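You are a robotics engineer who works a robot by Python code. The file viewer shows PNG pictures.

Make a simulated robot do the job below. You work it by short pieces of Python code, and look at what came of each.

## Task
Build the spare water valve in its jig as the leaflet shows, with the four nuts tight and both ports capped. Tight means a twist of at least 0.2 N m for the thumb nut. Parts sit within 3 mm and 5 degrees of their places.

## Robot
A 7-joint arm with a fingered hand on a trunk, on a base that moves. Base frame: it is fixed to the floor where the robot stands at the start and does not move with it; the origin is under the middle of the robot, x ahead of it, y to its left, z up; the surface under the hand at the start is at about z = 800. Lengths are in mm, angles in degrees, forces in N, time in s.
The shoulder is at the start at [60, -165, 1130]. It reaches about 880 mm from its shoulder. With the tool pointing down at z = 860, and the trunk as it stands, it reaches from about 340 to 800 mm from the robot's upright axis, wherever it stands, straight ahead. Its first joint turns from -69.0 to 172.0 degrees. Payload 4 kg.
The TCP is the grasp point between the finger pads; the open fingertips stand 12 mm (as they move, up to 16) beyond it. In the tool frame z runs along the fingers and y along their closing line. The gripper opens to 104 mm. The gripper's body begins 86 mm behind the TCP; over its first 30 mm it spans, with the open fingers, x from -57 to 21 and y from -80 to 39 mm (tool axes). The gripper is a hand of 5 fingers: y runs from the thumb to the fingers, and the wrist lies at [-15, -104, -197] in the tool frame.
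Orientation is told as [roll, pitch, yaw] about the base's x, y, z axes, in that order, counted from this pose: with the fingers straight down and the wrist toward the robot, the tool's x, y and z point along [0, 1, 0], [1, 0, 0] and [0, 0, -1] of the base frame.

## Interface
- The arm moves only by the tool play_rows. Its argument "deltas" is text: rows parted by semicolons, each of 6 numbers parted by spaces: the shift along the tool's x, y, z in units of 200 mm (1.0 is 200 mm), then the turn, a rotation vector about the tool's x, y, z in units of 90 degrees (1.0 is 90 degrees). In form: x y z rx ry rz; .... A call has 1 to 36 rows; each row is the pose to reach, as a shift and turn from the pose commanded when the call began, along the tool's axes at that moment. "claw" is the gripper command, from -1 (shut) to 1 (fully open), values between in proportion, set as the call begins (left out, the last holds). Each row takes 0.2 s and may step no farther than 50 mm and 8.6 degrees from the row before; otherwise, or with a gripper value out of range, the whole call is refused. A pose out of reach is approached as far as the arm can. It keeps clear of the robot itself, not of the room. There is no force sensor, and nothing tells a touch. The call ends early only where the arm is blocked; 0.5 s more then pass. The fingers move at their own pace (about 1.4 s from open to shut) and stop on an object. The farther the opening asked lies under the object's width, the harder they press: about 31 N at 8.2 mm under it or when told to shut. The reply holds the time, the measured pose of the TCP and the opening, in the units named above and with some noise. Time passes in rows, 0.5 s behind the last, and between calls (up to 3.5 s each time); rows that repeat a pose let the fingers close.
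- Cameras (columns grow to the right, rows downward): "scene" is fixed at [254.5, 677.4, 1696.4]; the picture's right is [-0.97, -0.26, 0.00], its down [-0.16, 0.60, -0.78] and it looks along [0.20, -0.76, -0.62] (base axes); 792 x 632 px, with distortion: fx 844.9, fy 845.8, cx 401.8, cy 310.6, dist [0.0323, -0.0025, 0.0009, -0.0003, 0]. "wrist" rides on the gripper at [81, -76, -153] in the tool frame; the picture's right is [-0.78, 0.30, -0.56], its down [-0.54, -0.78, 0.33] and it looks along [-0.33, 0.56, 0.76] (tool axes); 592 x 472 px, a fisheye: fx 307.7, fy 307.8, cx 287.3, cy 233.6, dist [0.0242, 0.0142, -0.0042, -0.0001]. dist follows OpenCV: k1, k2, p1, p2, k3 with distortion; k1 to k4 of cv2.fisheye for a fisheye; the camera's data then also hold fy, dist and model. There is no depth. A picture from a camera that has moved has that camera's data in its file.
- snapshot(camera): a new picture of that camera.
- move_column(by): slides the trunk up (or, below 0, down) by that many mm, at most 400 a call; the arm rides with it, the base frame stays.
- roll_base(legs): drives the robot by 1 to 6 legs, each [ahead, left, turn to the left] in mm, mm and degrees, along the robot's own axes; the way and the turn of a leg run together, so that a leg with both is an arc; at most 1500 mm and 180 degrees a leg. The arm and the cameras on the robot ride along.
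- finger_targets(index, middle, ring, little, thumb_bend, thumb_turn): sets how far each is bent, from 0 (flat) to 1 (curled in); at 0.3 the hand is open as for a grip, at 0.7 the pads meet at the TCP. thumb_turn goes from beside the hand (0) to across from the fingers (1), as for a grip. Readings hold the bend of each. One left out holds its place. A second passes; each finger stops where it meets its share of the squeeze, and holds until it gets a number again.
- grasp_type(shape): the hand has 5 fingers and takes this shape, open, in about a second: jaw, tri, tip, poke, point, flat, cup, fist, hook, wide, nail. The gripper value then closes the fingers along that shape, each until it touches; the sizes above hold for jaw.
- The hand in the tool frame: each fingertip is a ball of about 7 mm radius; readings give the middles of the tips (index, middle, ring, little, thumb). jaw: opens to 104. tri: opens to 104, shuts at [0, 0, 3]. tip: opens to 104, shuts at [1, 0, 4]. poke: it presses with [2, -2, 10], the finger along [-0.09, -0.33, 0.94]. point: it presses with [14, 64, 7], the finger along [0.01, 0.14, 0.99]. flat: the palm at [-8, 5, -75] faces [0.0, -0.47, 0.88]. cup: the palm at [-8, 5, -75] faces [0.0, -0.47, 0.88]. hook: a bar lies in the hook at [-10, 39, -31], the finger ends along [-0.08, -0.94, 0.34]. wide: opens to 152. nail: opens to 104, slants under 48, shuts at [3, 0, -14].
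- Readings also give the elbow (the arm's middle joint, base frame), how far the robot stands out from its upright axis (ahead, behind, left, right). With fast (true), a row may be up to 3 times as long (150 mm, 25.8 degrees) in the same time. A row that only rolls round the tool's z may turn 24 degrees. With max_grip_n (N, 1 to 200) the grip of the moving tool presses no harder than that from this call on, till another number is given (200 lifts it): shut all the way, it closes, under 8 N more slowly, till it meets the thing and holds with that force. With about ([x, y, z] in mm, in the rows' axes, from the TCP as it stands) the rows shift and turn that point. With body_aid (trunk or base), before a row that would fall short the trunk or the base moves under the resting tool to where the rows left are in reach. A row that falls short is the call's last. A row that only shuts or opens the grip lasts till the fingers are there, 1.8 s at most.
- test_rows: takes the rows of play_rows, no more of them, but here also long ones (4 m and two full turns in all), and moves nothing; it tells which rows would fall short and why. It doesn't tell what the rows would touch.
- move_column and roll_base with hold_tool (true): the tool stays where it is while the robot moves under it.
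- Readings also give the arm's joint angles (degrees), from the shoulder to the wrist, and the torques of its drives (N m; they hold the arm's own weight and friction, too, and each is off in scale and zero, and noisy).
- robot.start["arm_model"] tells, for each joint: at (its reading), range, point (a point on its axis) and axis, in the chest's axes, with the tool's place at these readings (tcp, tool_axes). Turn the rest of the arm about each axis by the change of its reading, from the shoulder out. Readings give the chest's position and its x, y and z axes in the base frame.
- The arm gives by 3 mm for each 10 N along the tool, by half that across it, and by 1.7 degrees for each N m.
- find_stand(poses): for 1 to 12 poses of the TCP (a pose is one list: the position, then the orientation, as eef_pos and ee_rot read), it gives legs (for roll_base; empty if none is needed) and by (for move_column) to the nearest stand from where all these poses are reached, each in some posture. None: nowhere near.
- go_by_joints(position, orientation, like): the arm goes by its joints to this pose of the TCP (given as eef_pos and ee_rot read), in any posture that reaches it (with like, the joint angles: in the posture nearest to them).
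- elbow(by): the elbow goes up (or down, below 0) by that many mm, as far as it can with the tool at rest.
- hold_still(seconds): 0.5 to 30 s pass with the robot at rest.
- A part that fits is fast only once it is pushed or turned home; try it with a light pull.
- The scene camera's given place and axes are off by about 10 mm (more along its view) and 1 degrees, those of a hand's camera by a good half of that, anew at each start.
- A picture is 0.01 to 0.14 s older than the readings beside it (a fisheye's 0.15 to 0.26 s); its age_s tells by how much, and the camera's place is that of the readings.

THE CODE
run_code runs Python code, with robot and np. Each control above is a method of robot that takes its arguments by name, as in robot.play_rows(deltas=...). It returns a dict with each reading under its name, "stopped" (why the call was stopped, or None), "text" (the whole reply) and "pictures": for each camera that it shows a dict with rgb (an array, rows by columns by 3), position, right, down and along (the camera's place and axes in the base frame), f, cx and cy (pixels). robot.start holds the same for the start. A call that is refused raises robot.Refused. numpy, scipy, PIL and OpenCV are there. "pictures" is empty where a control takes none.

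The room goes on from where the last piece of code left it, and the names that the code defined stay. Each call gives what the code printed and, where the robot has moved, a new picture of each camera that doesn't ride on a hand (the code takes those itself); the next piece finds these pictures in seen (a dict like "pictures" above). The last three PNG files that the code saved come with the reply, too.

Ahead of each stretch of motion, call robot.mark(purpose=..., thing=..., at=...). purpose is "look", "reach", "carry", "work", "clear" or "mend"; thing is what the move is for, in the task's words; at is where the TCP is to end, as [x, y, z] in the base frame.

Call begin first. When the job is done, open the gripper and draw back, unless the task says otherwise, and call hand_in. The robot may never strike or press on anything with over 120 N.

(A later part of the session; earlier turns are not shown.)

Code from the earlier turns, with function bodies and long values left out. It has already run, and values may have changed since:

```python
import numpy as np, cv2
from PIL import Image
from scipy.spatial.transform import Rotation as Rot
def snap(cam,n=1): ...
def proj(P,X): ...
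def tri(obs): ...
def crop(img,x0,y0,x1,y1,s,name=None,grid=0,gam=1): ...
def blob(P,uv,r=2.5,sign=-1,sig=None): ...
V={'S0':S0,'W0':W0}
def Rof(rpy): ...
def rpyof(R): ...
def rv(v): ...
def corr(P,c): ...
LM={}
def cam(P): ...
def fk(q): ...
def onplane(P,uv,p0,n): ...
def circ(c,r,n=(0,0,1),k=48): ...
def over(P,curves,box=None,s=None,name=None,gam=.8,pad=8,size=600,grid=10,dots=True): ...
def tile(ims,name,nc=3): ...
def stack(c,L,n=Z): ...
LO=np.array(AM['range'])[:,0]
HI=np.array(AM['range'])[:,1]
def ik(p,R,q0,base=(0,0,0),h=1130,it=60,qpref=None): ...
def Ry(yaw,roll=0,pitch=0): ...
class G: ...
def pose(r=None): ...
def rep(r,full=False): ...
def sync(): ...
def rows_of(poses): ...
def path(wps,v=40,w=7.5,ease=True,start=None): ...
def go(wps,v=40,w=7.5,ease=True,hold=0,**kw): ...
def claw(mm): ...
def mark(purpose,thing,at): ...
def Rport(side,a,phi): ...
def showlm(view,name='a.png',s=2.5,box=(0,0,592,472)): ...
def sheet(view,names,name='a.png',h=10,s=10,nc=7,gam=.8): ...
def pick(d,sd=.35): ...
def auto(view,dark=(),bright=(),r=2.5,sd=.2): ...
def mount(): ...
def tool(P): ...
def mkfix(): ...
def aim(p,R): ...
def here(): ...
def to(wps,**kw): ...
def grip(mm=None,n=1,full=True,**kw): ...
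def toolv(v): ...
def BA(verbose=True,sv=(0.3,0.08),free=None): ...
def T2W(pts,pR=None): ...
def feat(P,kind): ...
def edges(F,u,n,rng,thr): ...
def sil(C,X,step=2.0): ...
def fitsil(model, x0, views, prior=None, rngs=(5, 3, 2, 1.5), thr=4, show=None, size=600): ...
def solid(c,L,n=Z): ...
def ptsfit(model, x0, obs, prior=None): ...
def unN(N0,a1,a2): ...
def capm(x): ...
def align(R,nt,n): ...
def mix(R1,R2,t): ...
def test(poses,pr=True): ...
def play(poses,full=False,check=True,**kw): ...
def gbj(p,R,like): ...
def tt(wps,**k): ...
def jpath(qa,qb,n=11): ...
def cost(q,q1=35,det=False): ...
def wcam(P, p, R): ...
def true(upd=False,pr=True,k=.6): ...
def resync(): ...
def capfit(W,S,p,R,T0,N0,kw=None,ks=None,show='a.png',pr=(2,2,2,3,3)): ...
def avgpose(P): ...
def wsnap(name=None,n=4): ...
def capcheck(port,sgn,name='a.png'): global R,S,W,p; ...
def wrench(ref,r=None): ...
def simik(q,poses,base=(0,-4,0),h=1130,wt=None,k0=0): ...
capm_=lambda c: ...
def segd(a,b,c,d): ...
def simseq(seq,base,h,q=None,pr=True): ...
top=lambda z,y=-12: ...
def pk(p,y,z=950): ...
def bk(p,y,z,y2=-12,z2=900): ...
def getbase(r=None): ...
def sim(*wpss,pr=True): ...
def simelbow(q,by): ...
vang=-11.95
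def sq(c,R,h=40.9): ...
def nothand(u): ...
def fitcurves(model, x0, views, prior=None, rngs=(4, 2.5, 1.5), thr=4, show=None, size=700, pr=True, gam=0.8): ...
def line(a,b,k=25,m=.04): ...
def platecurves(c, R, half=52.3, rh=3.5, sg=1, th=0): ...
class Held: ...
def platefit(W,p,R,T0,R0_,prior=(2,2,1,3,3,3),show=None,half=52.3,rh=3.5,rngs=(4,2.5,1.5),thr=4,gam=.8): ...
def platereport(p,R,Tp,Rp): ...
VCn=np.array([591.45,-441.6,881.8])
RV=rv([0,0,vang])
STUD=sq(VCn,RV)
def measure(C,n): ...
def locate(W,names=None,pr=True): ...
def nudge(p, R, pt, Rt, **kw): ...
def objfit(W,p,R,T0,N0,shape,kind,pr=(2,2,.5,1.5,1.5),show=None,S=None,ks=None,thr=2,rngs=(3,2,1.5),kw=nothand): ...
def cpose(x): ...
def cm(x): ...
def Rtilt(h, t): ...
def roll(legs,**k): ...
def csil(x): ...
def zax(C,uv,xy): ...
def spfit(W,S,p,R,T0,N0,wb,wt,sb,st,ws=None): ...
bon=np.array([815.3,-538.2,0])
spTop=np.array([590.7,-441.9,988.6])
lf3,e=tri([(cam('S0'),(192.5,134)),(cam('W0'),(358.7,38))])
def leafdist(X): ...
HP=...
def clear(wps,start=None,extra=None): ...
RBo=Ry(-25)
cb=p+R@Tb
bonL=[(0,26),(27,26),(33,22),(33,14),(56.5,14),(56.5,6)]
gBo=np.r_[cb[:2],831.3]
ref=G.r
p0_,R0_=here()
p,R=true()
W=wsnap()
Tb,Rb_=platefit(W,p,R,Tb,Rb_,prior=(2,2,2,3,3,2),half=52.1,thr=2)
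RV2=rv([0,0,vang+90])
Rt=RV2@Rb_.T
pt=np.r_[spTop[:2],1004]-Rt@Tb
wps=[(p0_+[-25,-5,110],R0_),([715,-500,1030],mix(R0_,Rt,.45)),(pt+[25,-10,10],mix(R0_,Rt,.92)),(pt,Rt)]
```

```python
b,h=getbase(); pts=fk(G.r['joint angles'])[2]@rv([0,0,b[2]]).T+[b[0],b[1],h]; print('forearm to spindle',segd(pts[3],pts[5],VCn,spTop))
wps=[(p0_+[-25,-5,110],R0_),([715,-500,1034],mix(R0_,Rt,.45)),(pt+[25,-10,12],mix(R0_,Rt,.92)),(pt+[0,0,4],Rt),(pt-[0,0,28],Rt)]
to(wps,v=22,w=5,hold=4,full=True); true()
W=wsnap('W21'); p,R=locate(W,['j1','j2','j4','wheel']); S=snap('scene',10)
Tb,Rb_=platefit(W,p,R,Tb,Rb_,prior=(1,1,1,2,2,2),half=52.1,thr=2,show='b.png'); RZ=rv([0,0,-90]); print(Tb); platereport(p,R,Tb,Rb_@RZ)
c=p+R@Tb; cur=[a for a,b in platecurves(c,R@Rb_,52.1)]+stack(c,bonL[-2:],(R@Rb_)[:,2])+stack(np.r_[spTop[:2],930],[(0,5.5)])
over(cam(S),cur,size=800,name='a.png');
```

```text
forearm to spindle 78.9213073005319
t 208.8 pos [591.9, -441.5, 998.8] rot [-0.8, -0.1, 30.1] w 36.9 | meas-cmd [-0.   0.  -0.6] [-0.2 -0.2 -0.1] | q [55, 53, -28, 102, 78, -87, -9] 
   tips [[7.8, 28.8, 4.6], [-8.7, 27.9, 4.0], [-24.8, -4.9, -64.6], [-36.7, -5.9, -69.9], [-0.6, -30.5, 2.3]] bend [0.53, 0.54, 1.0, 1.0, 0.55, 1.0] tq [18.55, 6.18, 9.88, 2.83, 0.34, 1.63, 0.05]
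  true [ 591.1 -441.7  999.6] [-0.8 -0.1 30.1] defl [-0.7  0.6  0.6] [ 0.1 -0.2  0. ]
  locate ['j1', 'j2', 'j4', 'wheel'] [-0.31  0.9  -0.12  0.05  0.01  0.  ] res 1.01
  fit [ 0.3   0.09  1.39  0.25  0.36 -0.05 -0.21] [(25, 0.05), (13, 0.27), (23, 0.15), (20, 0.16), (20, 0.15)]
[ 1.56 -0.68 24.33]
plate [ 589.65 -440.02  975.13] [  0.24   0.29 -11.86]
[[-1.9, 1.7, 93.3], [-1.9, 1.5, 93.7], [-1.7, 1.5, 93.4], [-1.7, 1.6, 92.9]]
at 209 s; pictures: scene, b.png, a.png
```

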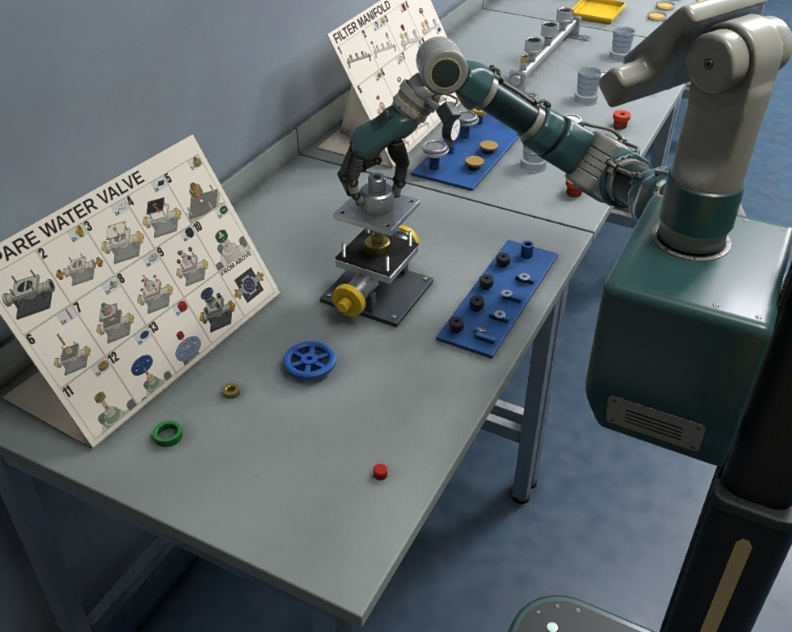

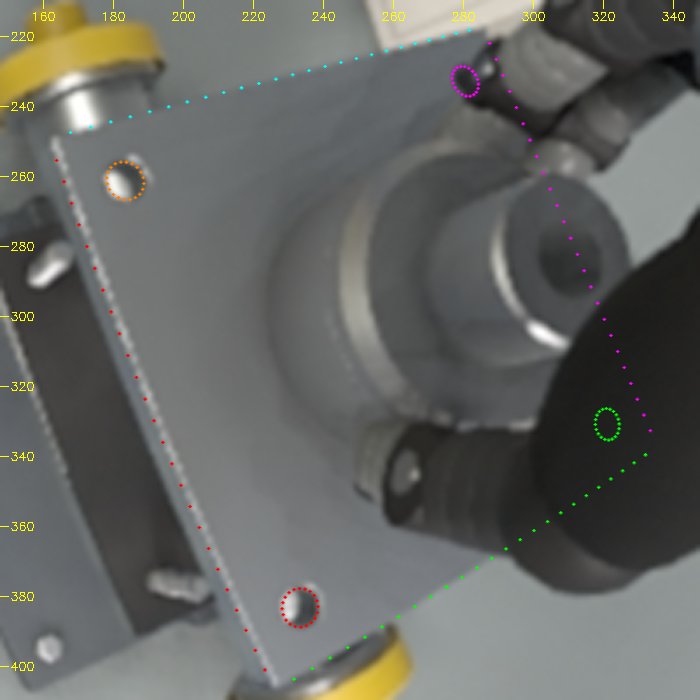

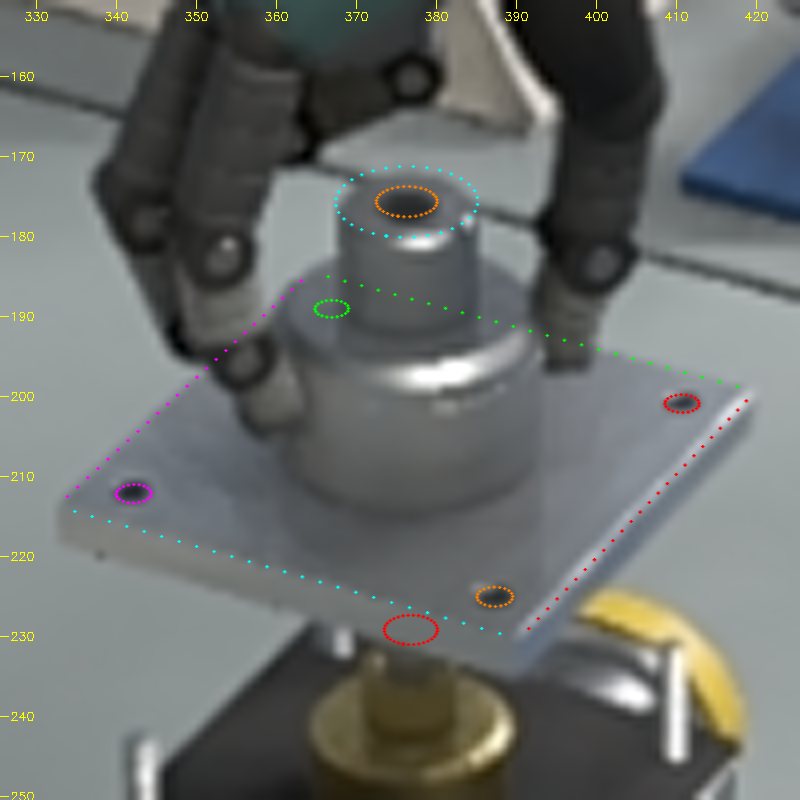

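```python
p,R=locate(W,['j1','j2','wheel']); G.op=p-G.cp; G.oR=R@G.cR.T; ref=G.r
Rt=RV2@Rb_.T; f=lambda z:np.r_[591.3,-441.7,z]-Rt@Tb
to([(f(970),Rt),(f(950),Rt)],v=5,ease=False); print(wrench(ref))
to([(f(927),Rt)],v=6,hold=3,full=True); true(); print(wrench(ref))
W=wsnap('W22'); p,R=locate(W,['j1','j2','wheel']); S=snap('scene',10)
Tb,Rb_=platefit(W,p,R,Tb,Rb_,prior=(1,1,1,2,2,2),half=52.1,thr=2,show='b.png'); print(Tb); platereport(p,R,Tb,Rb_@RZ)
c=p+R@Tb; cur=[a for a,b in platecurves(c,R@Rb_,52.1)]+[circ(s+[0,0,32.7],2.5) for s in STUD]
over(cam(S),cur,size=800,name='a.png',pad=22);
```

```text
locate ['j1', 'j2', 'wheel'] [-0.36  0.87 -0.24  0.05  0.02 -0.01] res 0.24
t 210.4 pos [593.9, -442.9, 974.1] rot [-0.8, -0.1, 30.1] w 37.1 | meas-cmd [ 0.4  0.1 -0.3] [ 0.1  0.  -0. ] | q [51, 54, -28, 102, 77, -84, -10] 
(array([-0.7, -0.4,  0.2]), array([ 0.  , -0.04, -0.02]))
t 212.3 pos [594.2, -442.1, 950.7] rot [-0.8, -0.1, 30.1] w 37.1 | meas-cmd [ 0.7  0.9 -0.7] [ 0.1  0.  -0. ] | q [48, 54, -28, 102, 76, -81, -11] 
   tips [[7.8, 28.8, 4.6], [-8.7, 27.9, 4.0], [-24.8, -4.9, -64.6], [-36.7, -5.9, -69.9], [-1.0, -31.6, 3.5]] bend [0.53, 0.54, 1.0, 1.0, 0.55, 1.0] tq [18.03, 7.74, 10.34, 3.89, 0.41, 1.46, 0.08]
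  true [ 592.9 -441.9  950.7] [-0.8 -0.1 30.1] defl [ 0.5  0.4 -0.6] [0.3 0.2 0.1]
(array([-2. , -0.3,  1.5]), array([-0.03, -0.05, -0.05]))
  locate ['j1', 'j2', 'wheel'] [ 0.49  0.02 -0.15 -0.01 -0.02 -0.03] res 0.22
  fit [-0.32  0.09  0.08  0.26  0.29 -0.89 -0.16] [(25, 0.08), (13, 0.16), (21, 0.15), (20, 0.19), (20, 0.12)]
[ 1.24 -0.59 24.41]
plate [ 592.41 -441.4   926.14] [  0.23   0.66 -11.  ]
[[0.4, 1.0, 44.0], [0.2, -0.3, 45.0], [1.5, -0.6, 44.6], [1.8, 0.7, 43.7]]
at 212 s; pictures: scene, b.png, a.png
```

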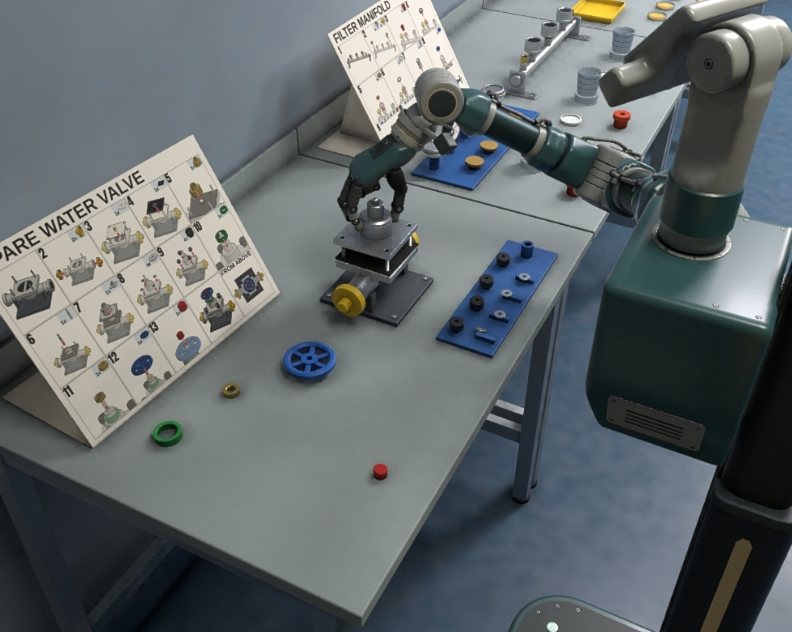

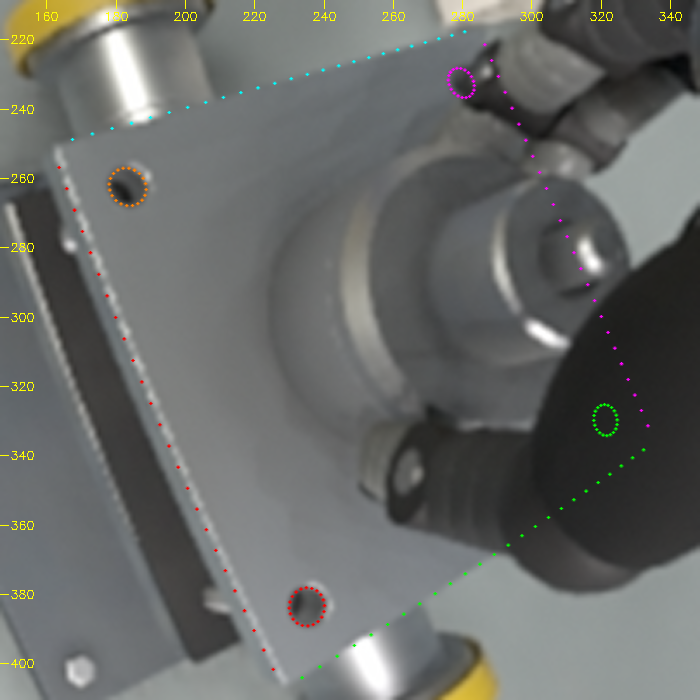

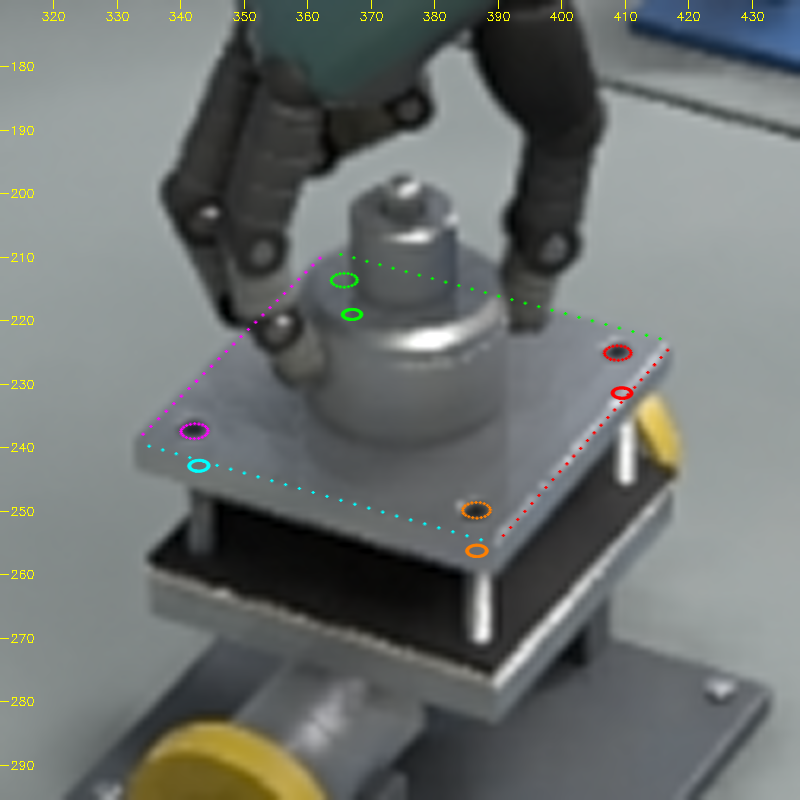

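```python
import inspect
G.op=p-G.cp; G.oR=R@G.cR.T
Rt=RV2@Rb_.T
f=lambda z:np.r_[591.3,-441.7,z]-Rt@Tb
mark('carry','bonnet',f(896))
to([(f(925),Rt)],v=30,w=10,hold=4)
W=wsnap(); p,R=locate(W,['j1','j2','wheel'])
Tb,Rb_=platefit(W,p,R,Tb,Rb_,prior=(1,1,1,2,2,2),half=52.1,thr=2); platereport(p,R,Tb,Rb_@RZ)
print(Tb)
```

```text
t 213.4 pos [591.8, -440.9, 949.0] rot [-1.3, -0.4, 29.1] w 36.6 | meas-cmd [-0.4  2.3 -1.3] [ 0.2  0.1 -0. ] | q [47, 54, -28, 103, 75, -80, -10] 
  locate ['j1', 'j2', 'wheel'] [ 0.44 -0.67 -0.02 -0.04 -0.02 -0.01] res 0.13
  fit [-0.04  0.06  0.06 -0.1  -0.27  0.   -0.18] [(25, 0.08), (13, 0.16), (22, 0.1), (20, 0.13), (20, 0.13)]
plate [ 591.94 -441.23  924.84] [ -0.14  -0.13 -11.95]
[[0.5, 0.4, 43.0], [0.5, 0.4, 42.8], [0.5, 0.4, 43.0], [0.5, 0.4, 43.2]]
[ 1.19 -0.54 24.47]
at 213 s; pictures: scene
```

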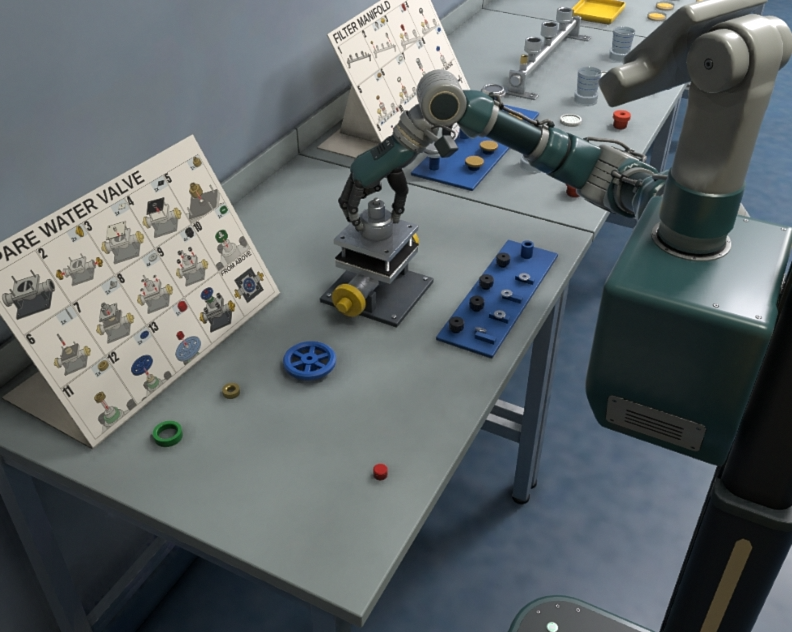

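```python
G.op=p-G.cp; G.oR=R@G.cR.T
Rt=RV2@Rb_.T
f=lambda z:np.r_[591.4,-441.65,z]-Rt@Tb
to([(f(923.5),Rt),(f(914),Rt)],v=4,w=10,hold=3)
W=wsnap(); p,R=locate(W,['j1','j2','wheel'])
Tb,Rb_=platefit(W,p,R,Tb,Rb_,prior=(1,1,1,2,2,2),half=52.1,thr=2); platereport(p,R,Tb,Rb_@RZ)
print(Tb)
Image.fromarray(W['rgb']).resize((1184,944),Image.LANCZOS).save('w.png')
```

```text
t 215.1 pos [591.1, -441.9, 938.3] rot [-1.3, -0.4, 29.1] w 36.6 | meas-cmd [-0.6  1.8 -1.1] [ 0. -0. -0.] | q [46, 54, -28, 103, 75, -79, -10] 
  locate ['j1', 'j2', 'wheel'] [ 0.82 -0.4   0.23 -0.02 -0.03 -0.02] res 0.19
  fit [-0.33  0.29  0.45 -0.46 -0.31  0.   -0.04] [(25, 0.08), (12, 0.09), (21, 0.13), (20, 0.43), (19, 0.36)]
plate [ 591.96 -441.55  913.74] [ -0.03  -0.72 -11.97]
[[0.5, 0.0, 32.4], [0.5, 0.1, 31.4], [0.5, 0.1, 31.4], [0.5, 0.0, 32.5]]
[ 0.86 -0.25 24.92]
Traceback (most recent call last):
  File "code107", line 8, in <module>
    Image.fromarray(W['rgb']).resize((1184,944),Image.LANCZOS).save('w.png')
    ~~~~~~~~~~~~~~~^^^^^^^^^^
TypeError: Cannot handle this data type: (1, 1, 3), <f4
at 215 s; pictures: scene
```

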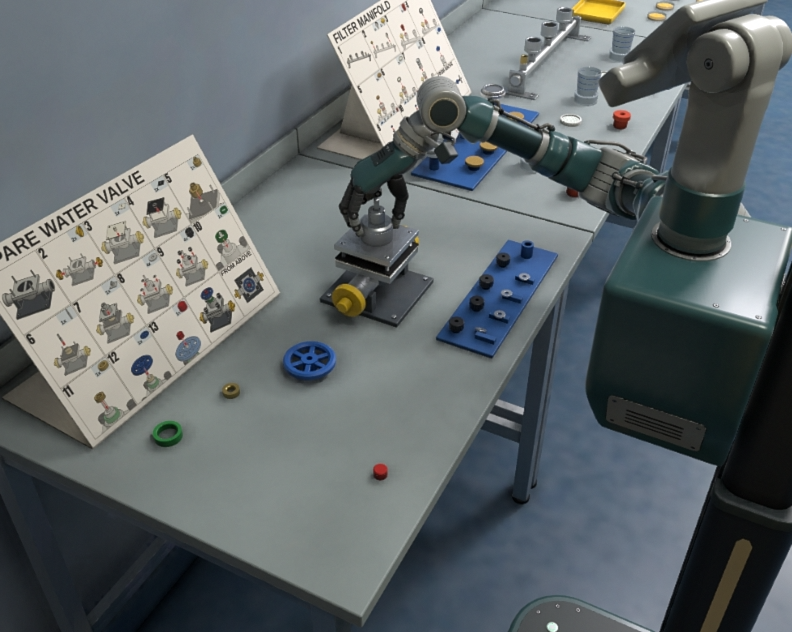

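```python
G.op=p-G.cp; G.oR=R@G.cR.T
Rt=RV2@Rb_.T
Rt=mix(R,Rt,.5)
f=lambda z:np.r_[591.5,-441.65,z]-Rt@Tb
to([(f(896.5),Rt)],v=5,w=10,hold=3)
W=wsnap(); p,R=locate(W,['j1','j2','wheel'])
Tb,Rb_=platefit(W,p,R,Tb,Rb_,prior=(1,1,1,2,2,2),half=52.1,thr=2); platereport(p,R,Tb,Rb_@RZ)
print(Tb)
def sv(W,name='w.png',k=2):
    Image.fromarray(np.clip(W['rgb'],0,255).astype(np.uint8)).resize((W['rgb'].shape[1]*k,W['rgb'].shape[0]*k),Image.LANCZOS).save(name)
sv(W)
```

```text
t 216.8 pos [591.6, -442.5, 923.4] rot [-1.1, 0.1, 29.2] w 37.0 | meas-cmd [0.2 1.3 1.2] [-0.1  0.2  0.1] | q [44, 54, -29, 103, 74, -78, -11] 
  locate ['j1', 'j2', 'wheel'] [ 0.07 -0.38 -0.19 -0.04  0.01  0.  ] res 0.31
  fit [ 0.42  0.39  0.36 -0.07 -0.22  0.78  0.04] [(25, 0.07), (9, 0.23), (24, 0.13), (12, 1.0), (18, 0.47)]
plate [ 591.72 -441.94  897.56] [ -0.27  -0.46 -12.67]
[[0.7, -0.9, 15.9], [0.9, 0.0, 15.2], [-0.1, 0.3, 15.6], [-0.3, -0.7, 16.3]]
[ 1.28  0.14 25.28]
at 217 s; pictures: scene, w.png
```

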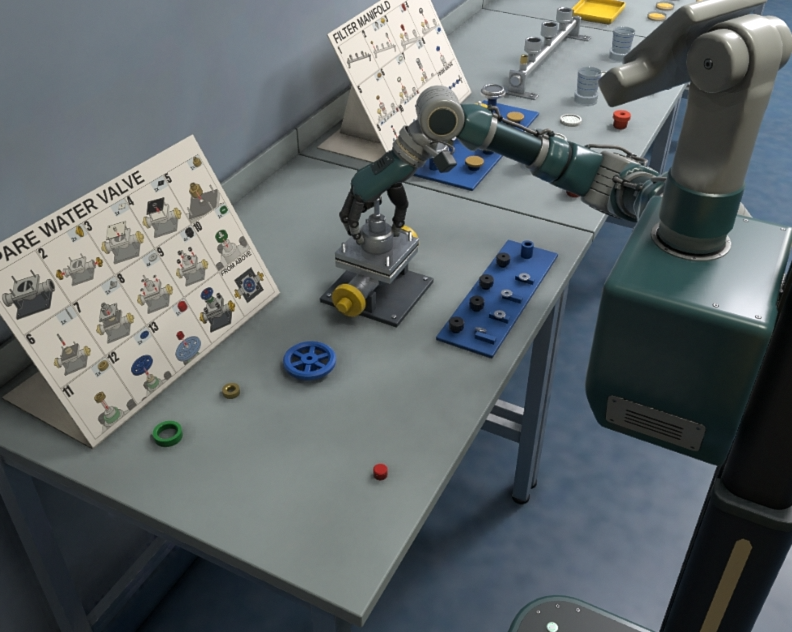

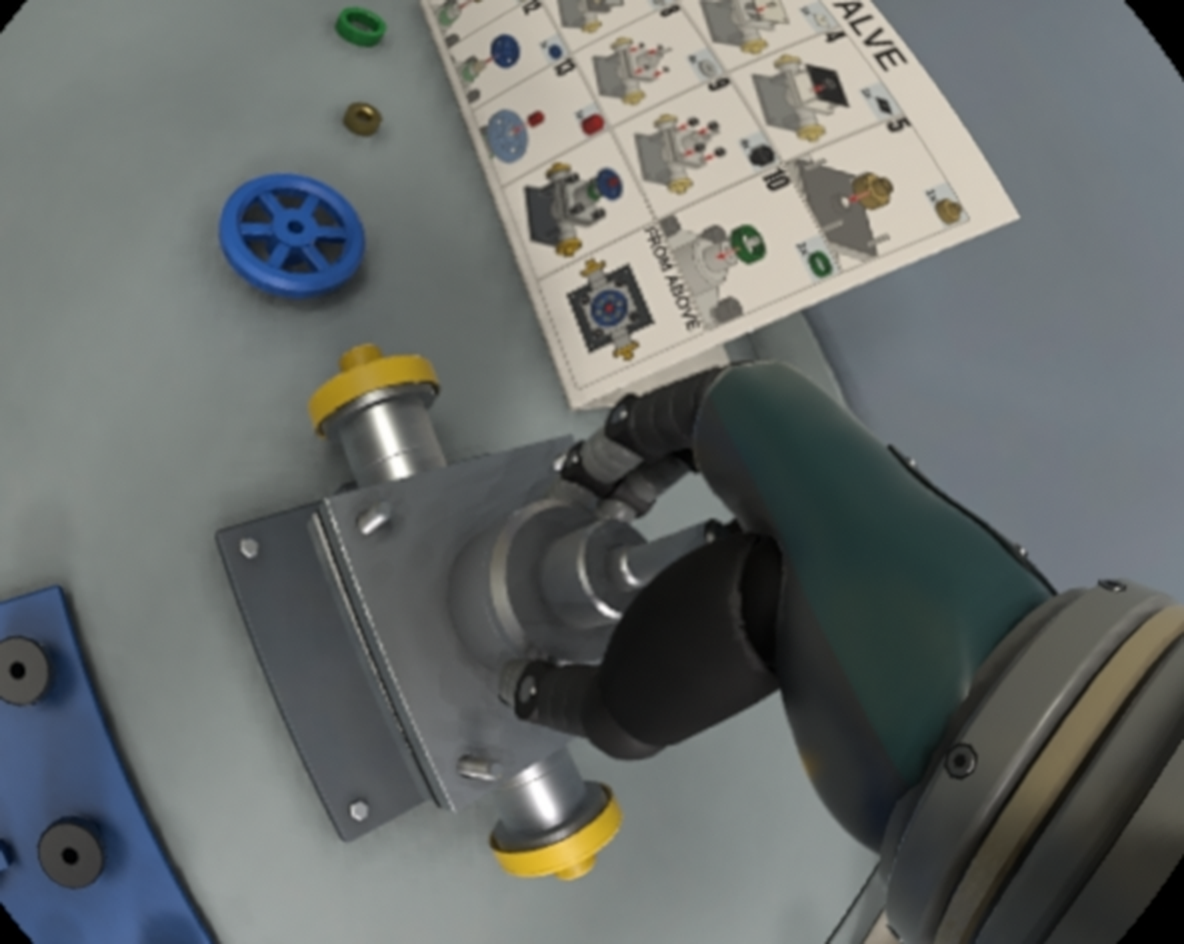

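```python
mark('clear','bonnet',[592,-442,1012])
grip(64,n=2,full=False)
G.op=np.zeros(3); G.oR=np.eye(3)
p0,R0=G.cp.copy(),G.cR.copy()
to([(np.r_[p0[0],p0[1]+1,1012],R0)],v=25,hold=3)
W=wsnap('bon_seated'); sv(W)
print(G.r['text'])
```

```text
t 218.5 pos [591.8, -443.7, 923.8] rot [-1.1, 0.2, 29.1] w 64.6 | meas-cmd [0.4 0.1 1.6] [-0.2  0.3 -0. ] | q [44, 54, -29, 102, 74, -78, -11] 
t 220.2 pos [593.4, -442.6, 1011.5] rot [-1.1, 0.2, 29.1] w 64.6 | meas-cmd [ 2.   0.2 -0.5] [-1.1 -0.1 29.1] | q [56, 53, -28, 101, 78, -89, -8] 
time_s: 220.2
eef_pos: [593.4, -442.6, 1011.5]
ee_rot: [-1.1, 0.2, 29.1]
gripper_width: 64.6
shape: tri
bend: [0.45, 0.45, 0.95, 0.96, 0.46, 0.99]
fingertips: [[9.3, 39.0, 3.9], [-8.5, 39.1, 3.9], [-25.9, -6.7, -54.7], [-35.8, -7.9, -61.9], [-0.3, -41.5, 3.8]]
joint angles: [56.5, 52.7, -28.1, 101.1, 77.8, -88.9, -7.8]
joint torques: [13.64, 5.89, 7.21, 2.56, 0.08, 0.7, 0.0]
elbow: [252.8, -575.8, 1028.6]
joints allow a turn about the tool's z of: [190.0, -150.0]
trunk travel left (down, up): [-629.0, 281.0]
robot x, y, heading: [92.1, -100.2, -11.5]
stands out: [620.0, 240.0, 240.0, 513.0]
chest position: [95.5, -105.3, 1133.2]
chest axes: [[0.9795, -0.2013, -0.0024], [0.2013, 0.9795, 0.0033], [0.0017, -0.0037, 1.0]]
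at 220 s; pictures: scene, w.png
```

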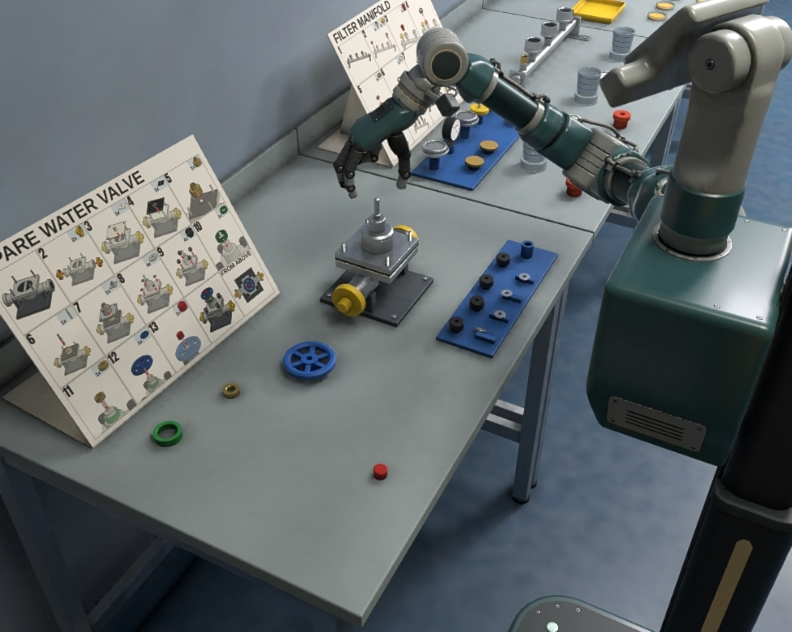

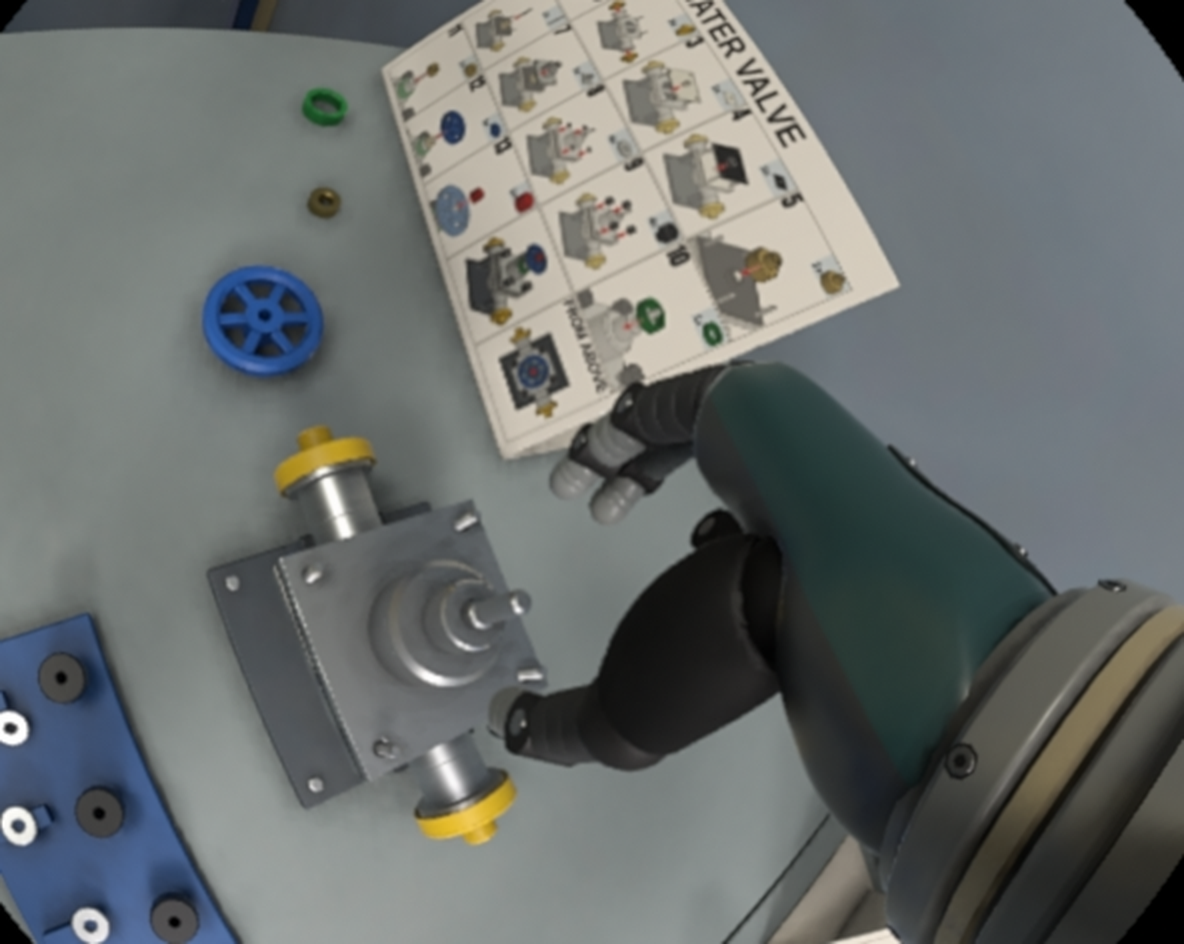

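```python
R0=np.array([[0,1,0],[1,0,0],[0,0,-1.]])
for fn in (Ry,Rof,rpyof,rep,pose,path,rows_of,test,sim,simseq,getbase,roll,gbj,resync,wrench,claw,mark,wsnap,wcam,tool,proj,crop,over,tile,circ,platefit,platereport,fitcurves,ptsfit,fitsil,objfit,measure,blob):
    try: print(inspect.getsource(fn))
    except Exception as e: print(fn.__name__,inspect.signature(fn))
```

```text
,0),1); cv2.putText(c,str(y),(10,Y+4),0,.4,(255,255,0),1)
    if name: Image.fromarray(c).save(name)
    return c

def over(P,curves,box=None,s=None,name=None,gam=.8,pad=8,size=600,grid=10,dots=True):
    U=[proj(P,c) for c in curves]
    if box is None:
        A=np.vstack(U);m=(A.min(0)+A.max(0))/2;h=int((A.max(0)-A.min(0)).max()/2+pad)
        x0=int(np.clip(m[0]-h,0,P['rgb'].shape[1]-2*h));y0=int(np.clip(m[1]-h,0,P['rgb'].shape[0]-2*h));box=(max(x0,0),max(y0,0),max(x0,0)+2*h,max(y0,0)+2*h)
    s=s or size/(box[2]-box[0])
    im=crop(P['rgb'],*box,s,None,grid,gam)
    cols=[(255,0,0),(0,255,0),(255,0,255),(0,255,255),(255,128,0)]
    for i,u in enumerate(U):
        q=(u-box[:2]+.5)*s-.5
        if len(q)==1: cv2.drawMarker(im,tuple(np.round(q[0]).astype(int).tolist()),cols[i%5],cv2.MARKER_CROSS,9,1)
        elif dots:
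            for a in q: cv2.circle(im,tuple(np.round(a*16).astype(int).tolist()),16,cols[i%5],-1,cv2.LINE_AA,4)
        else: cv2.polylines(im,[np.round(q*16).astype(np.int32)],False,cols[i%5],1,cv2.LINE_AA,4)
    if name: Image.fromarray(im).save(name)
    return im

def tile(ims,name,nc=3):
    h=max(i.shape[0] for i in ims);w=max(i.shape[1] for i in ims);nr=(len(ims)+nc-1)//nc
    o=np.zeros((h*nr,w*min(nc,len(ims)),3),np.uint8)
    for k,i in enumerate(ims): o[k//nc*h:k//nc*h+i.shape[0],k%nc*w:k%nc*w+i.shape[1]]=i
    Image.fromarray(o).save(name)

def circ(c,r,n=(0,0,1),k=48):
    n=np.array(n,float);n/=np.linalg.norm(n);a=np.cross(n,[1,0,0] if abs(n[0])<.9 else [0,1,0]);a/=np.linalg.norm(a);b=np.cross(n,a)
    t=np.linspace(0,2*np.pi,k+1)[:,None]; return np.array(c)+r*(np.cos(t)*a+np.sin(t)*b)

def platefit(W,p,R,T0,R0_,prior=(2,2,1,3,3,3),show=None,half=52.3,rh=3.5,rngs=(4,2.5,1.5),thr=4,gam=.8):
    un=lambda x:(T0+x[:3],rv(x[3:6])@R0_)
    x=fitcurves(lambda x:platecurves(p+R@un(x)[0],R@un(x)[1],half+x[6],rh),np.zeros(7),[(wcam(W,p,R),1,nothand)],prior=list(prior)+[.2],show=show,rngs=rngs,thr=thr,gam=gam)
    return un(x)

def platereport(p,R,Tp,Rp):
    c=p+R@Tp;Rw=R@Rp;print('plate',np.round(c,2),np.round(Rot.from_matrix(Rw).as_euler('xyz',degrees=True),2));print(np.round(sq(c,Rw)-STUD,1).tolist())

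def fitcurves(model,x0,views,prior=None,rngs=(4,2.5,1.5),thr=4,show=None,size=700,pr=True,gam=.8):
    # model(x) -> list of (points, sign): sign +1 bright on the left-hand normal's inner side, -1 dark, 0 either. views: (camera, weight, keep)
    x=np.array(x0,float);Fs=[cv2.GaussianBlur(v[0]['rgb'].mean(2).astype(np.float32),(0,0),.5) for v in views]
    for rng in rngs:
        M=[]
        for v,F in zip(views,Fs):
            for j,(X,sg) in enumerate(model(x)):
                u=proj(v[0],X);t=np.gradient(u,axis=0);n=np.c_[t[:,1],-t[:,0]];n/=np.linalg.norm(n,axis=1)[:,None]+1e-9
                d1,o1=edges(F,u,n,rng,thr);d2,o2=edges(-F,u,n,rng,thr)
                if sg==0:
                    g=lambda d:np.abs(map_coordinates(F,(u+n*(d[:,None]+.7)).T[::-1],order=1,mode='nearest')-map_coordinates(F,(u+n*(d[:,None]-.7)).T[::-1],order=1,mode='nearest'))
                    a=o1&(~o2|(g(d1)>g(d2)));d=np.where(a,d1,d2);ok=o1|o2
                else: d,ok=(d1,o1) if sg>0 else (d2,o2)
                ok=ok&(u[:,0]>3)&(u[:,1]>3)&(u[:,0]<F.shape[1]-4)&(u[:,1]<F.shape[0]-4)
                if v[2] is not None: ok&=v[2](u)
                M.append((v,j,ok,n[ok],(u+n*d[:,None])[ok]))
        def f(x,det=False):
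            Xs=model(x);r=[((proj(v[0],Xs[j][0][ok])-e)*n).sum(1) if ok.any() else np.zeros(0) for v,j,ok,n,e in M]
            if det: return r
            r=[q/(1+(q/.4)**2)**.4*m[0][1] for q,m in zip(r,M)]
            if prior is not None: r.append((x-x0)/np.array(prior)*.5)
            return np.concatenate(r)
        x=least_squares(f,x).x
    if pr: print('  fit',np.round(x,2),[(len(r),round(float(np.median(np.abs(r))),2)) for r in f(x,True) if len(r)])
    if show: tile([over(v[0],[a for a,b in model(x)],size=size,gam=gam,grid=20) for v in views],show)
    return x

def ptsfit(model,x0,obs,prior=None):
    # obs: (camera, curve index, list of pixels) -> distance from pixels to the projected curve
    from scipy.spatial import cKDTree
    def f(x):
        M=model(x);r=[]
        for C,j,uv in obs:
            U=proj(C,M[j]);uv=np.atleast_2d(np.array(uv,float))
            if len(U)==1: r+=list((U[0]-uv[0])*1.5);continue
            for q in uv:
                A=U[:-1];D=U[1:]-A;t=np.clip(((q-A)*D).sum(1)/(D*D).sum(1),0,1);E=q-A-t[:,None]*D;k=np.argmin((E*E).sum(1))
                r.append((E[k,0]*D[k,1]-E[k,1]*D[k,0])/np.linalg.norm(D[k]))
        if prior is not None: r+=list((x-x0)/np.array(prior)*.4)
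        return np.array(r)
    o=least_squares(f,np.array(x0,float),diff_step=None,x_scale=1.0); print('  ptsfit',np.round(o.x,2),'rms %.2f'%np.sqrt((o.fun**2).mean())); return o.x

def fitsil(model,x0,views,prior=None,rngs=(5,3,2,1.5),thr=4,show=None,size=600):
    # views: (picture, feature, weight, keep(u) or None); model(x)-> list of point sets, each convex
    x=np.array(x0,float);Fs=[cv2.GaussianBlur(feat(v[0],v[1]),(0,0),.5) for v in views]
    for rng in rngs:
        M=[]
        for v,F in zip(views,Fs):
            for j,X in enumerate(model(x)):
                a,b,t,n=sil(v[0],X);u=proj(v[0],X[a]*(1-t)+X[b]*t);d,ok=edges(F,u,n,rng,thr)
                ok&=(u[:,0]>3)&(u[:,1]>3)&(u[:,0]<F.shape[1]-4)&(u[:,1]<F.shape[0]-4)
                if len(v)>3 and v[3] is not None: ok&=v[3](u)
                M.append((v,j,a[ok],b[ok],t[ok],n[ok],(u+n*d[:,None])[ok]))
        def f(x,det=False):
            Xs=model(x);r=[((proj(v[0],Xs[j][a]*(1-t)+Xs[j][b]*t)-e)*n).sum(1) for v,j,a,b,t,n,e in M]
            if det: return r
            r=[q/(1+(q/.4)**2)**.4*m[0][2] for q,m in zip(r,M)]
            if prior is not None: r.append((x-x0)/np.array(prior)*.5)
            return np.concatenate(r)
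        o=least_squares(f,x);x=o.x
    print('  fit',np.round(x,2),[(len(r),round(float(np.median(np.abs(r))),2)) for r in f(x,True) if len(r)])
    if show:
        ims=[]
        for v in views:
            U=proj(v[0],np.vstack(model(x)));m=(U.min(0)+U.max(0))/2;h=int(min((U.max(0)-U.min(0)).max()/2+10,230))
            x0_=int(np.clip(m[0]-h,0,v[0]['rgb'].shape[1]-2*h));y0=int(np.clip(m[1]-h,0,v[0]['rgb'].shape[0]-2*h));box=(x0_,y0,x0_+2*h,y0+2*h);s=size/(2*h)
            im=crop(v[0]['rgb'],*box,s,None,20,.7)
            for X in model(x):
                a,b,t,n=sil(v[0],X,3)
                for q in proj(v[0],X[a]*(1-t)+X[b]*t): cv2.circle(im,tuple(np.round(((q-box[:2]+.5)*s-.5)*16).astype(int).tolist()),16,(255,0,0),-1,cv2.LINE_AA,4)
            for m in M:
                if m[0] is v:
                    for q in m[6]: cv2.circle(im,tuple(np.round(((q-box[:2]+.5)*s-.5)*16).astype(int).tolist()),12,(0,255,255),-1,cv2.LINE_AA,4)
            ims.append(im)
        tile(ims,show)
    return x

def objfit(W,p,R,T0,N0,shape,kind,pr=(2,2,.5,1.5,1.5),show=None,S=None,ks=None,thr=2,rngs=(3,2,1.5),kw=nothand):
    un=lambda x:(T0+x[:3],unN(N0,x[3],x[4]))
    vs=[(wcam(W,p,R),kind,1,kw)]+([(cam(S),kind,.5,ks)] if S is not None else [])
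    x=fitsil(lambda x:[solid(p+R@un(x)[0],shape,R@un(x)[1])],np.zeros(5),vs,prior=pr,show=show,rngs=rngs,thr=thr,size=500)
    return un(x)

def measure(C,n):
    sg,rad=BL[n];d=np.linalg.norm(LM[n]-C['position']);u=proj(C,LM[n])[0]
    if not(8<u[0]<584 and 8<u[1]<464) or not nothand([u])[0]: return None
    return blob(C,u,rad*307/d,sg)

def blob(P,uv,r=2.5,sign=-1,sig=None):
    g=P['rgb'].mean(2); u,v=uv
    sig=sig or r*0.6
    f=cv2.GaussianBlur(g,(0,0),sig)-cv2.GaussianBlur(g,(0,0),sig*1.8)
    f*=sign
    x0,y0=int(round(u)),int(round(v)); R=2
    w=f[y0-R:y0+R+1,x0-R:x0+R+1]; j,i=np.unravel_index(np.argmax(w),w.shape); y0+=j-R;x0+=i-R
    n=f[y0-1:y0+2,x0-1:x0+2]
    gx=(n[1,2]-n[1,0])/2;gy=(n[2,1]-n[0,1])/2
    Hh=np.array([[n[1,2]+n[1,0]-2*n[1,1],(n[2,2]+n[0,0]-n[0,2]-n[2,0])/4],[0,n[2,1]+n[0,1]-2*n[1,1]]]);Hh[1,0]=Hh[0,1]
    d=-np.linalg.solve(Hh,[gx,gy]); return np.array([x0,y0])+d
at 220 s; pictures: none, as the robot has not moved
```

```python
W=wsnap('bon_seated',8); S=snap('scene',8); V['S_bon']=S
p,R=locate(W,['j1','j2','wheel','n1','n2','n3','n4','w2','w3','w4'])
print(p,rpyof(R),G.cp,rpyof(G.cR))
Tq=R.T@(np.r_[591.5,-441.7,897]-p); Rq=R.T@RV
Tq,Rq=platefit(W,p,R,Tq,Rq,prior=(2,2,2,2,2,2),half=52.1,thr=2,show='a.png'); platereport(p,R,Tq,Rq)
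tile([crop(S['rgb'],320,185,430,295,7,None,10,.7),crop(S['rgb'],440,250,550,360,7,None,10,.7)],'b.png')
print(LO,HI)
```

```text
locate ['j1', 'j2', 'wheel', 'n1', 'n2', 'n3', 'w3'] [-0.51 -0.21  0.35 -0.02  0.05 -0.02] res 0.50
[ 591.8  -442.41 1012.5 ] [-1.05  0.14 29.13] [ 591.36 -442.84 1012.  ] [-1.07 -0.12 29.14]
  fit [ 0.47 -0.47 -1.22 -0.01 -0.77  0.8  -0.14] [(24, 0.15), (25, 0.11), (19, 0.24), (13, 0.08), (13, 0.9), (19, 0.58), (18, 0.11), (8, 0.5)]
plate [ 590.85 -441.5   898.21] [ -0.56  -0.53 -12.76]
[[-0.2, -0.6, 16.4], [0.1, 0.5, 15.6], [-1.0, 0.8, 16.4], [-1.3, -0.3, 17.2]]
[ -66.  -23. -147.    2. -164. -115. -172.] [170. 147. 147. 144. 164. 115. 172.]
at 220 s; pictures: a.png, b.png
```

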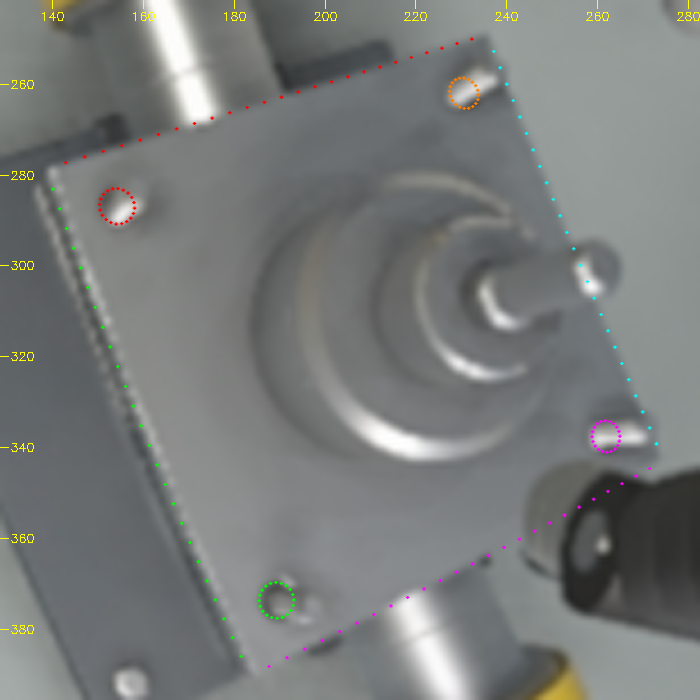

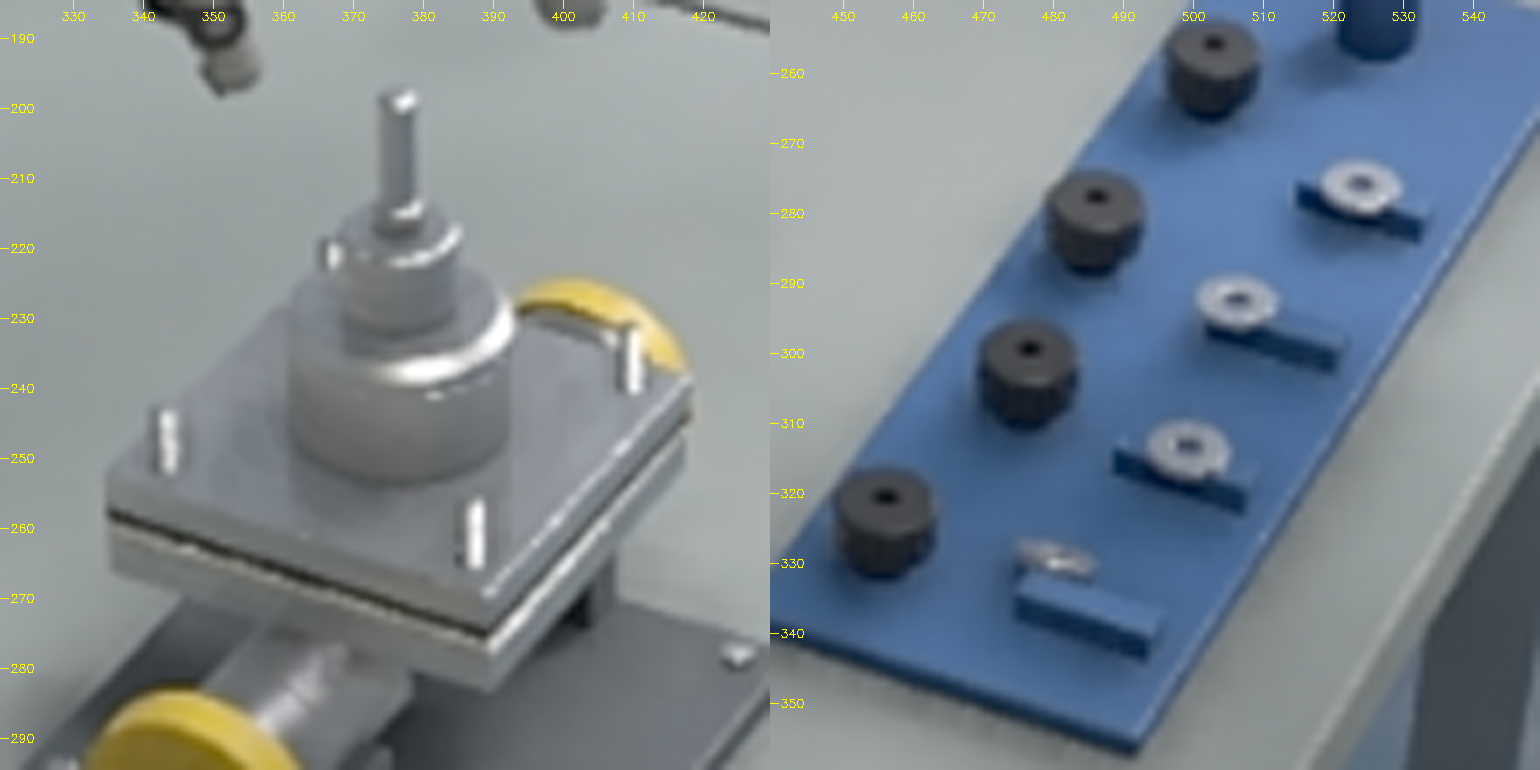

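```python
C=cam(S)
def sqr(z,h=52.1,c=(591.4,-441.6),a=-11.95):
    P_=np.array([[1,1,0],[-1,1,0],[-1,-1,0],[1,-1,0],[1,1,0]],float)*h
    Q_=np.vstack([np.linspace(P_[i],P_[i+1],12) for i in range(4)])
    return Q_@rv([0,0,a]).T+[c[0],c[1],z]
im=over(C,[sqr(897.5),sqr(888),sqr(881.8)],box=(330,240,420,290),s=16,gam=.7)
Image.fromarray(im).save('a.png')
# profile down the left (+y) side and near side
from scipy.ndimage import map_coordinates
for nm,a_,b_ in (('left',[40,52.1],[-40,52.1]),('near',[-52.1,40],[-52.1,-40])):
    print(nm)
    for z in np.arange(902,872,-1.):
        X=np.linspace(np.r_[a_,0],np.r_[b_,0],40)@rv([0,0,-11.95]).T+[591.4,-441.6,z]
        u=proj(C,X); print(z,np.round([map_coordinates(S['rgb'][...,k],u.T[::-1],order=3).mean() for k in range(3)]),end=' | ')
    print()
```

```text
left
902.0 [ 92.  97. 102.] | 901.0 [ 92.  97. 101.] | 900.0 [90. 95. 98.] | 899.0 [86. 91. 92.] | 898.0 [81. 86. 86.] | 897.0 [78. 82. 81.] | 896.0 [77. 81. 79.] | 895.0 [77. 81. 79.] | 894.0 [78. 81. 79.] | 893.0 [79. 82. 80.] | 892.0 [81. 83. 81.] | 891.0 [78. 80. 77.] | 890.0 [65. 66. 63.] | 889.0 [44. 45. 42.] | 888.0 [28. 29. 25.] | 887.0 [33. 33. 28.] | 886.0 [57. 57. 52.] | 885.0 [86. 85. 79.] | 884.0 [99. 99. 93.] | 883.0 [95. 94. 89.] | 882.0 [82. 83. 78.] | 881.0 [74. 75. 72.] | 880.0 [72. 74. 72.] | 879.0 [73. 75. 74.] | 878.0 [73. 76. 75.] | 877.0 [72. 76. 75.] | 876.0 [72. 75. 74.] | 875.0 [71. 74. 74.] | 874.0 [70. 74. 74.] | 873.0 [70. 73. 73.] | 
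near
902.0 [131. 136. 143.] | 901.0 [145. 150. 157.] | 900.0 [156. 161. 167.] | 899.0 [156. 162. 168.] | 898.0 [144. 150. 156.] | 897.0 [125. 131. 137.] | 896.0 [107. 113. 119.] | 895.0 [ 96. 102. 108.] | 894.0 [ 92.  99. 104.] | 893.0 [ 92.  99. 104.] | 892.0 [ 92.  98. 103.] | 891.0 [86. 92. 96.] | 890.0 [75. 81. 84.] | 889.0 [64. 69. 71.] | 888.0 [62. 66. 68.] | 887.0 [76. 79. 80.] | 886.0 [106. 109. 109.] | 885.0 [141. 144. 144.] | 884.0 [167. 170. 171.] | 883.0 [174. 177. 178.] | 882.0 [161. 165. 166.] | 881.0 [138. 142. 144.] | 880.0 [114. 119. 122.] | 879.0 [ 98. 104. 107.] | 878.0 [ 90.  97. 101.] | 877.0 [ 89.  96. 100.] | 876.0 [ 90.  98. 102.] | 875.0 [ 92. 100. 104.] | 874.0 [ 93. 100. 104.] | 873.0 [ 92.  99. 103.] |
at 220 s; pictures: a.png
```

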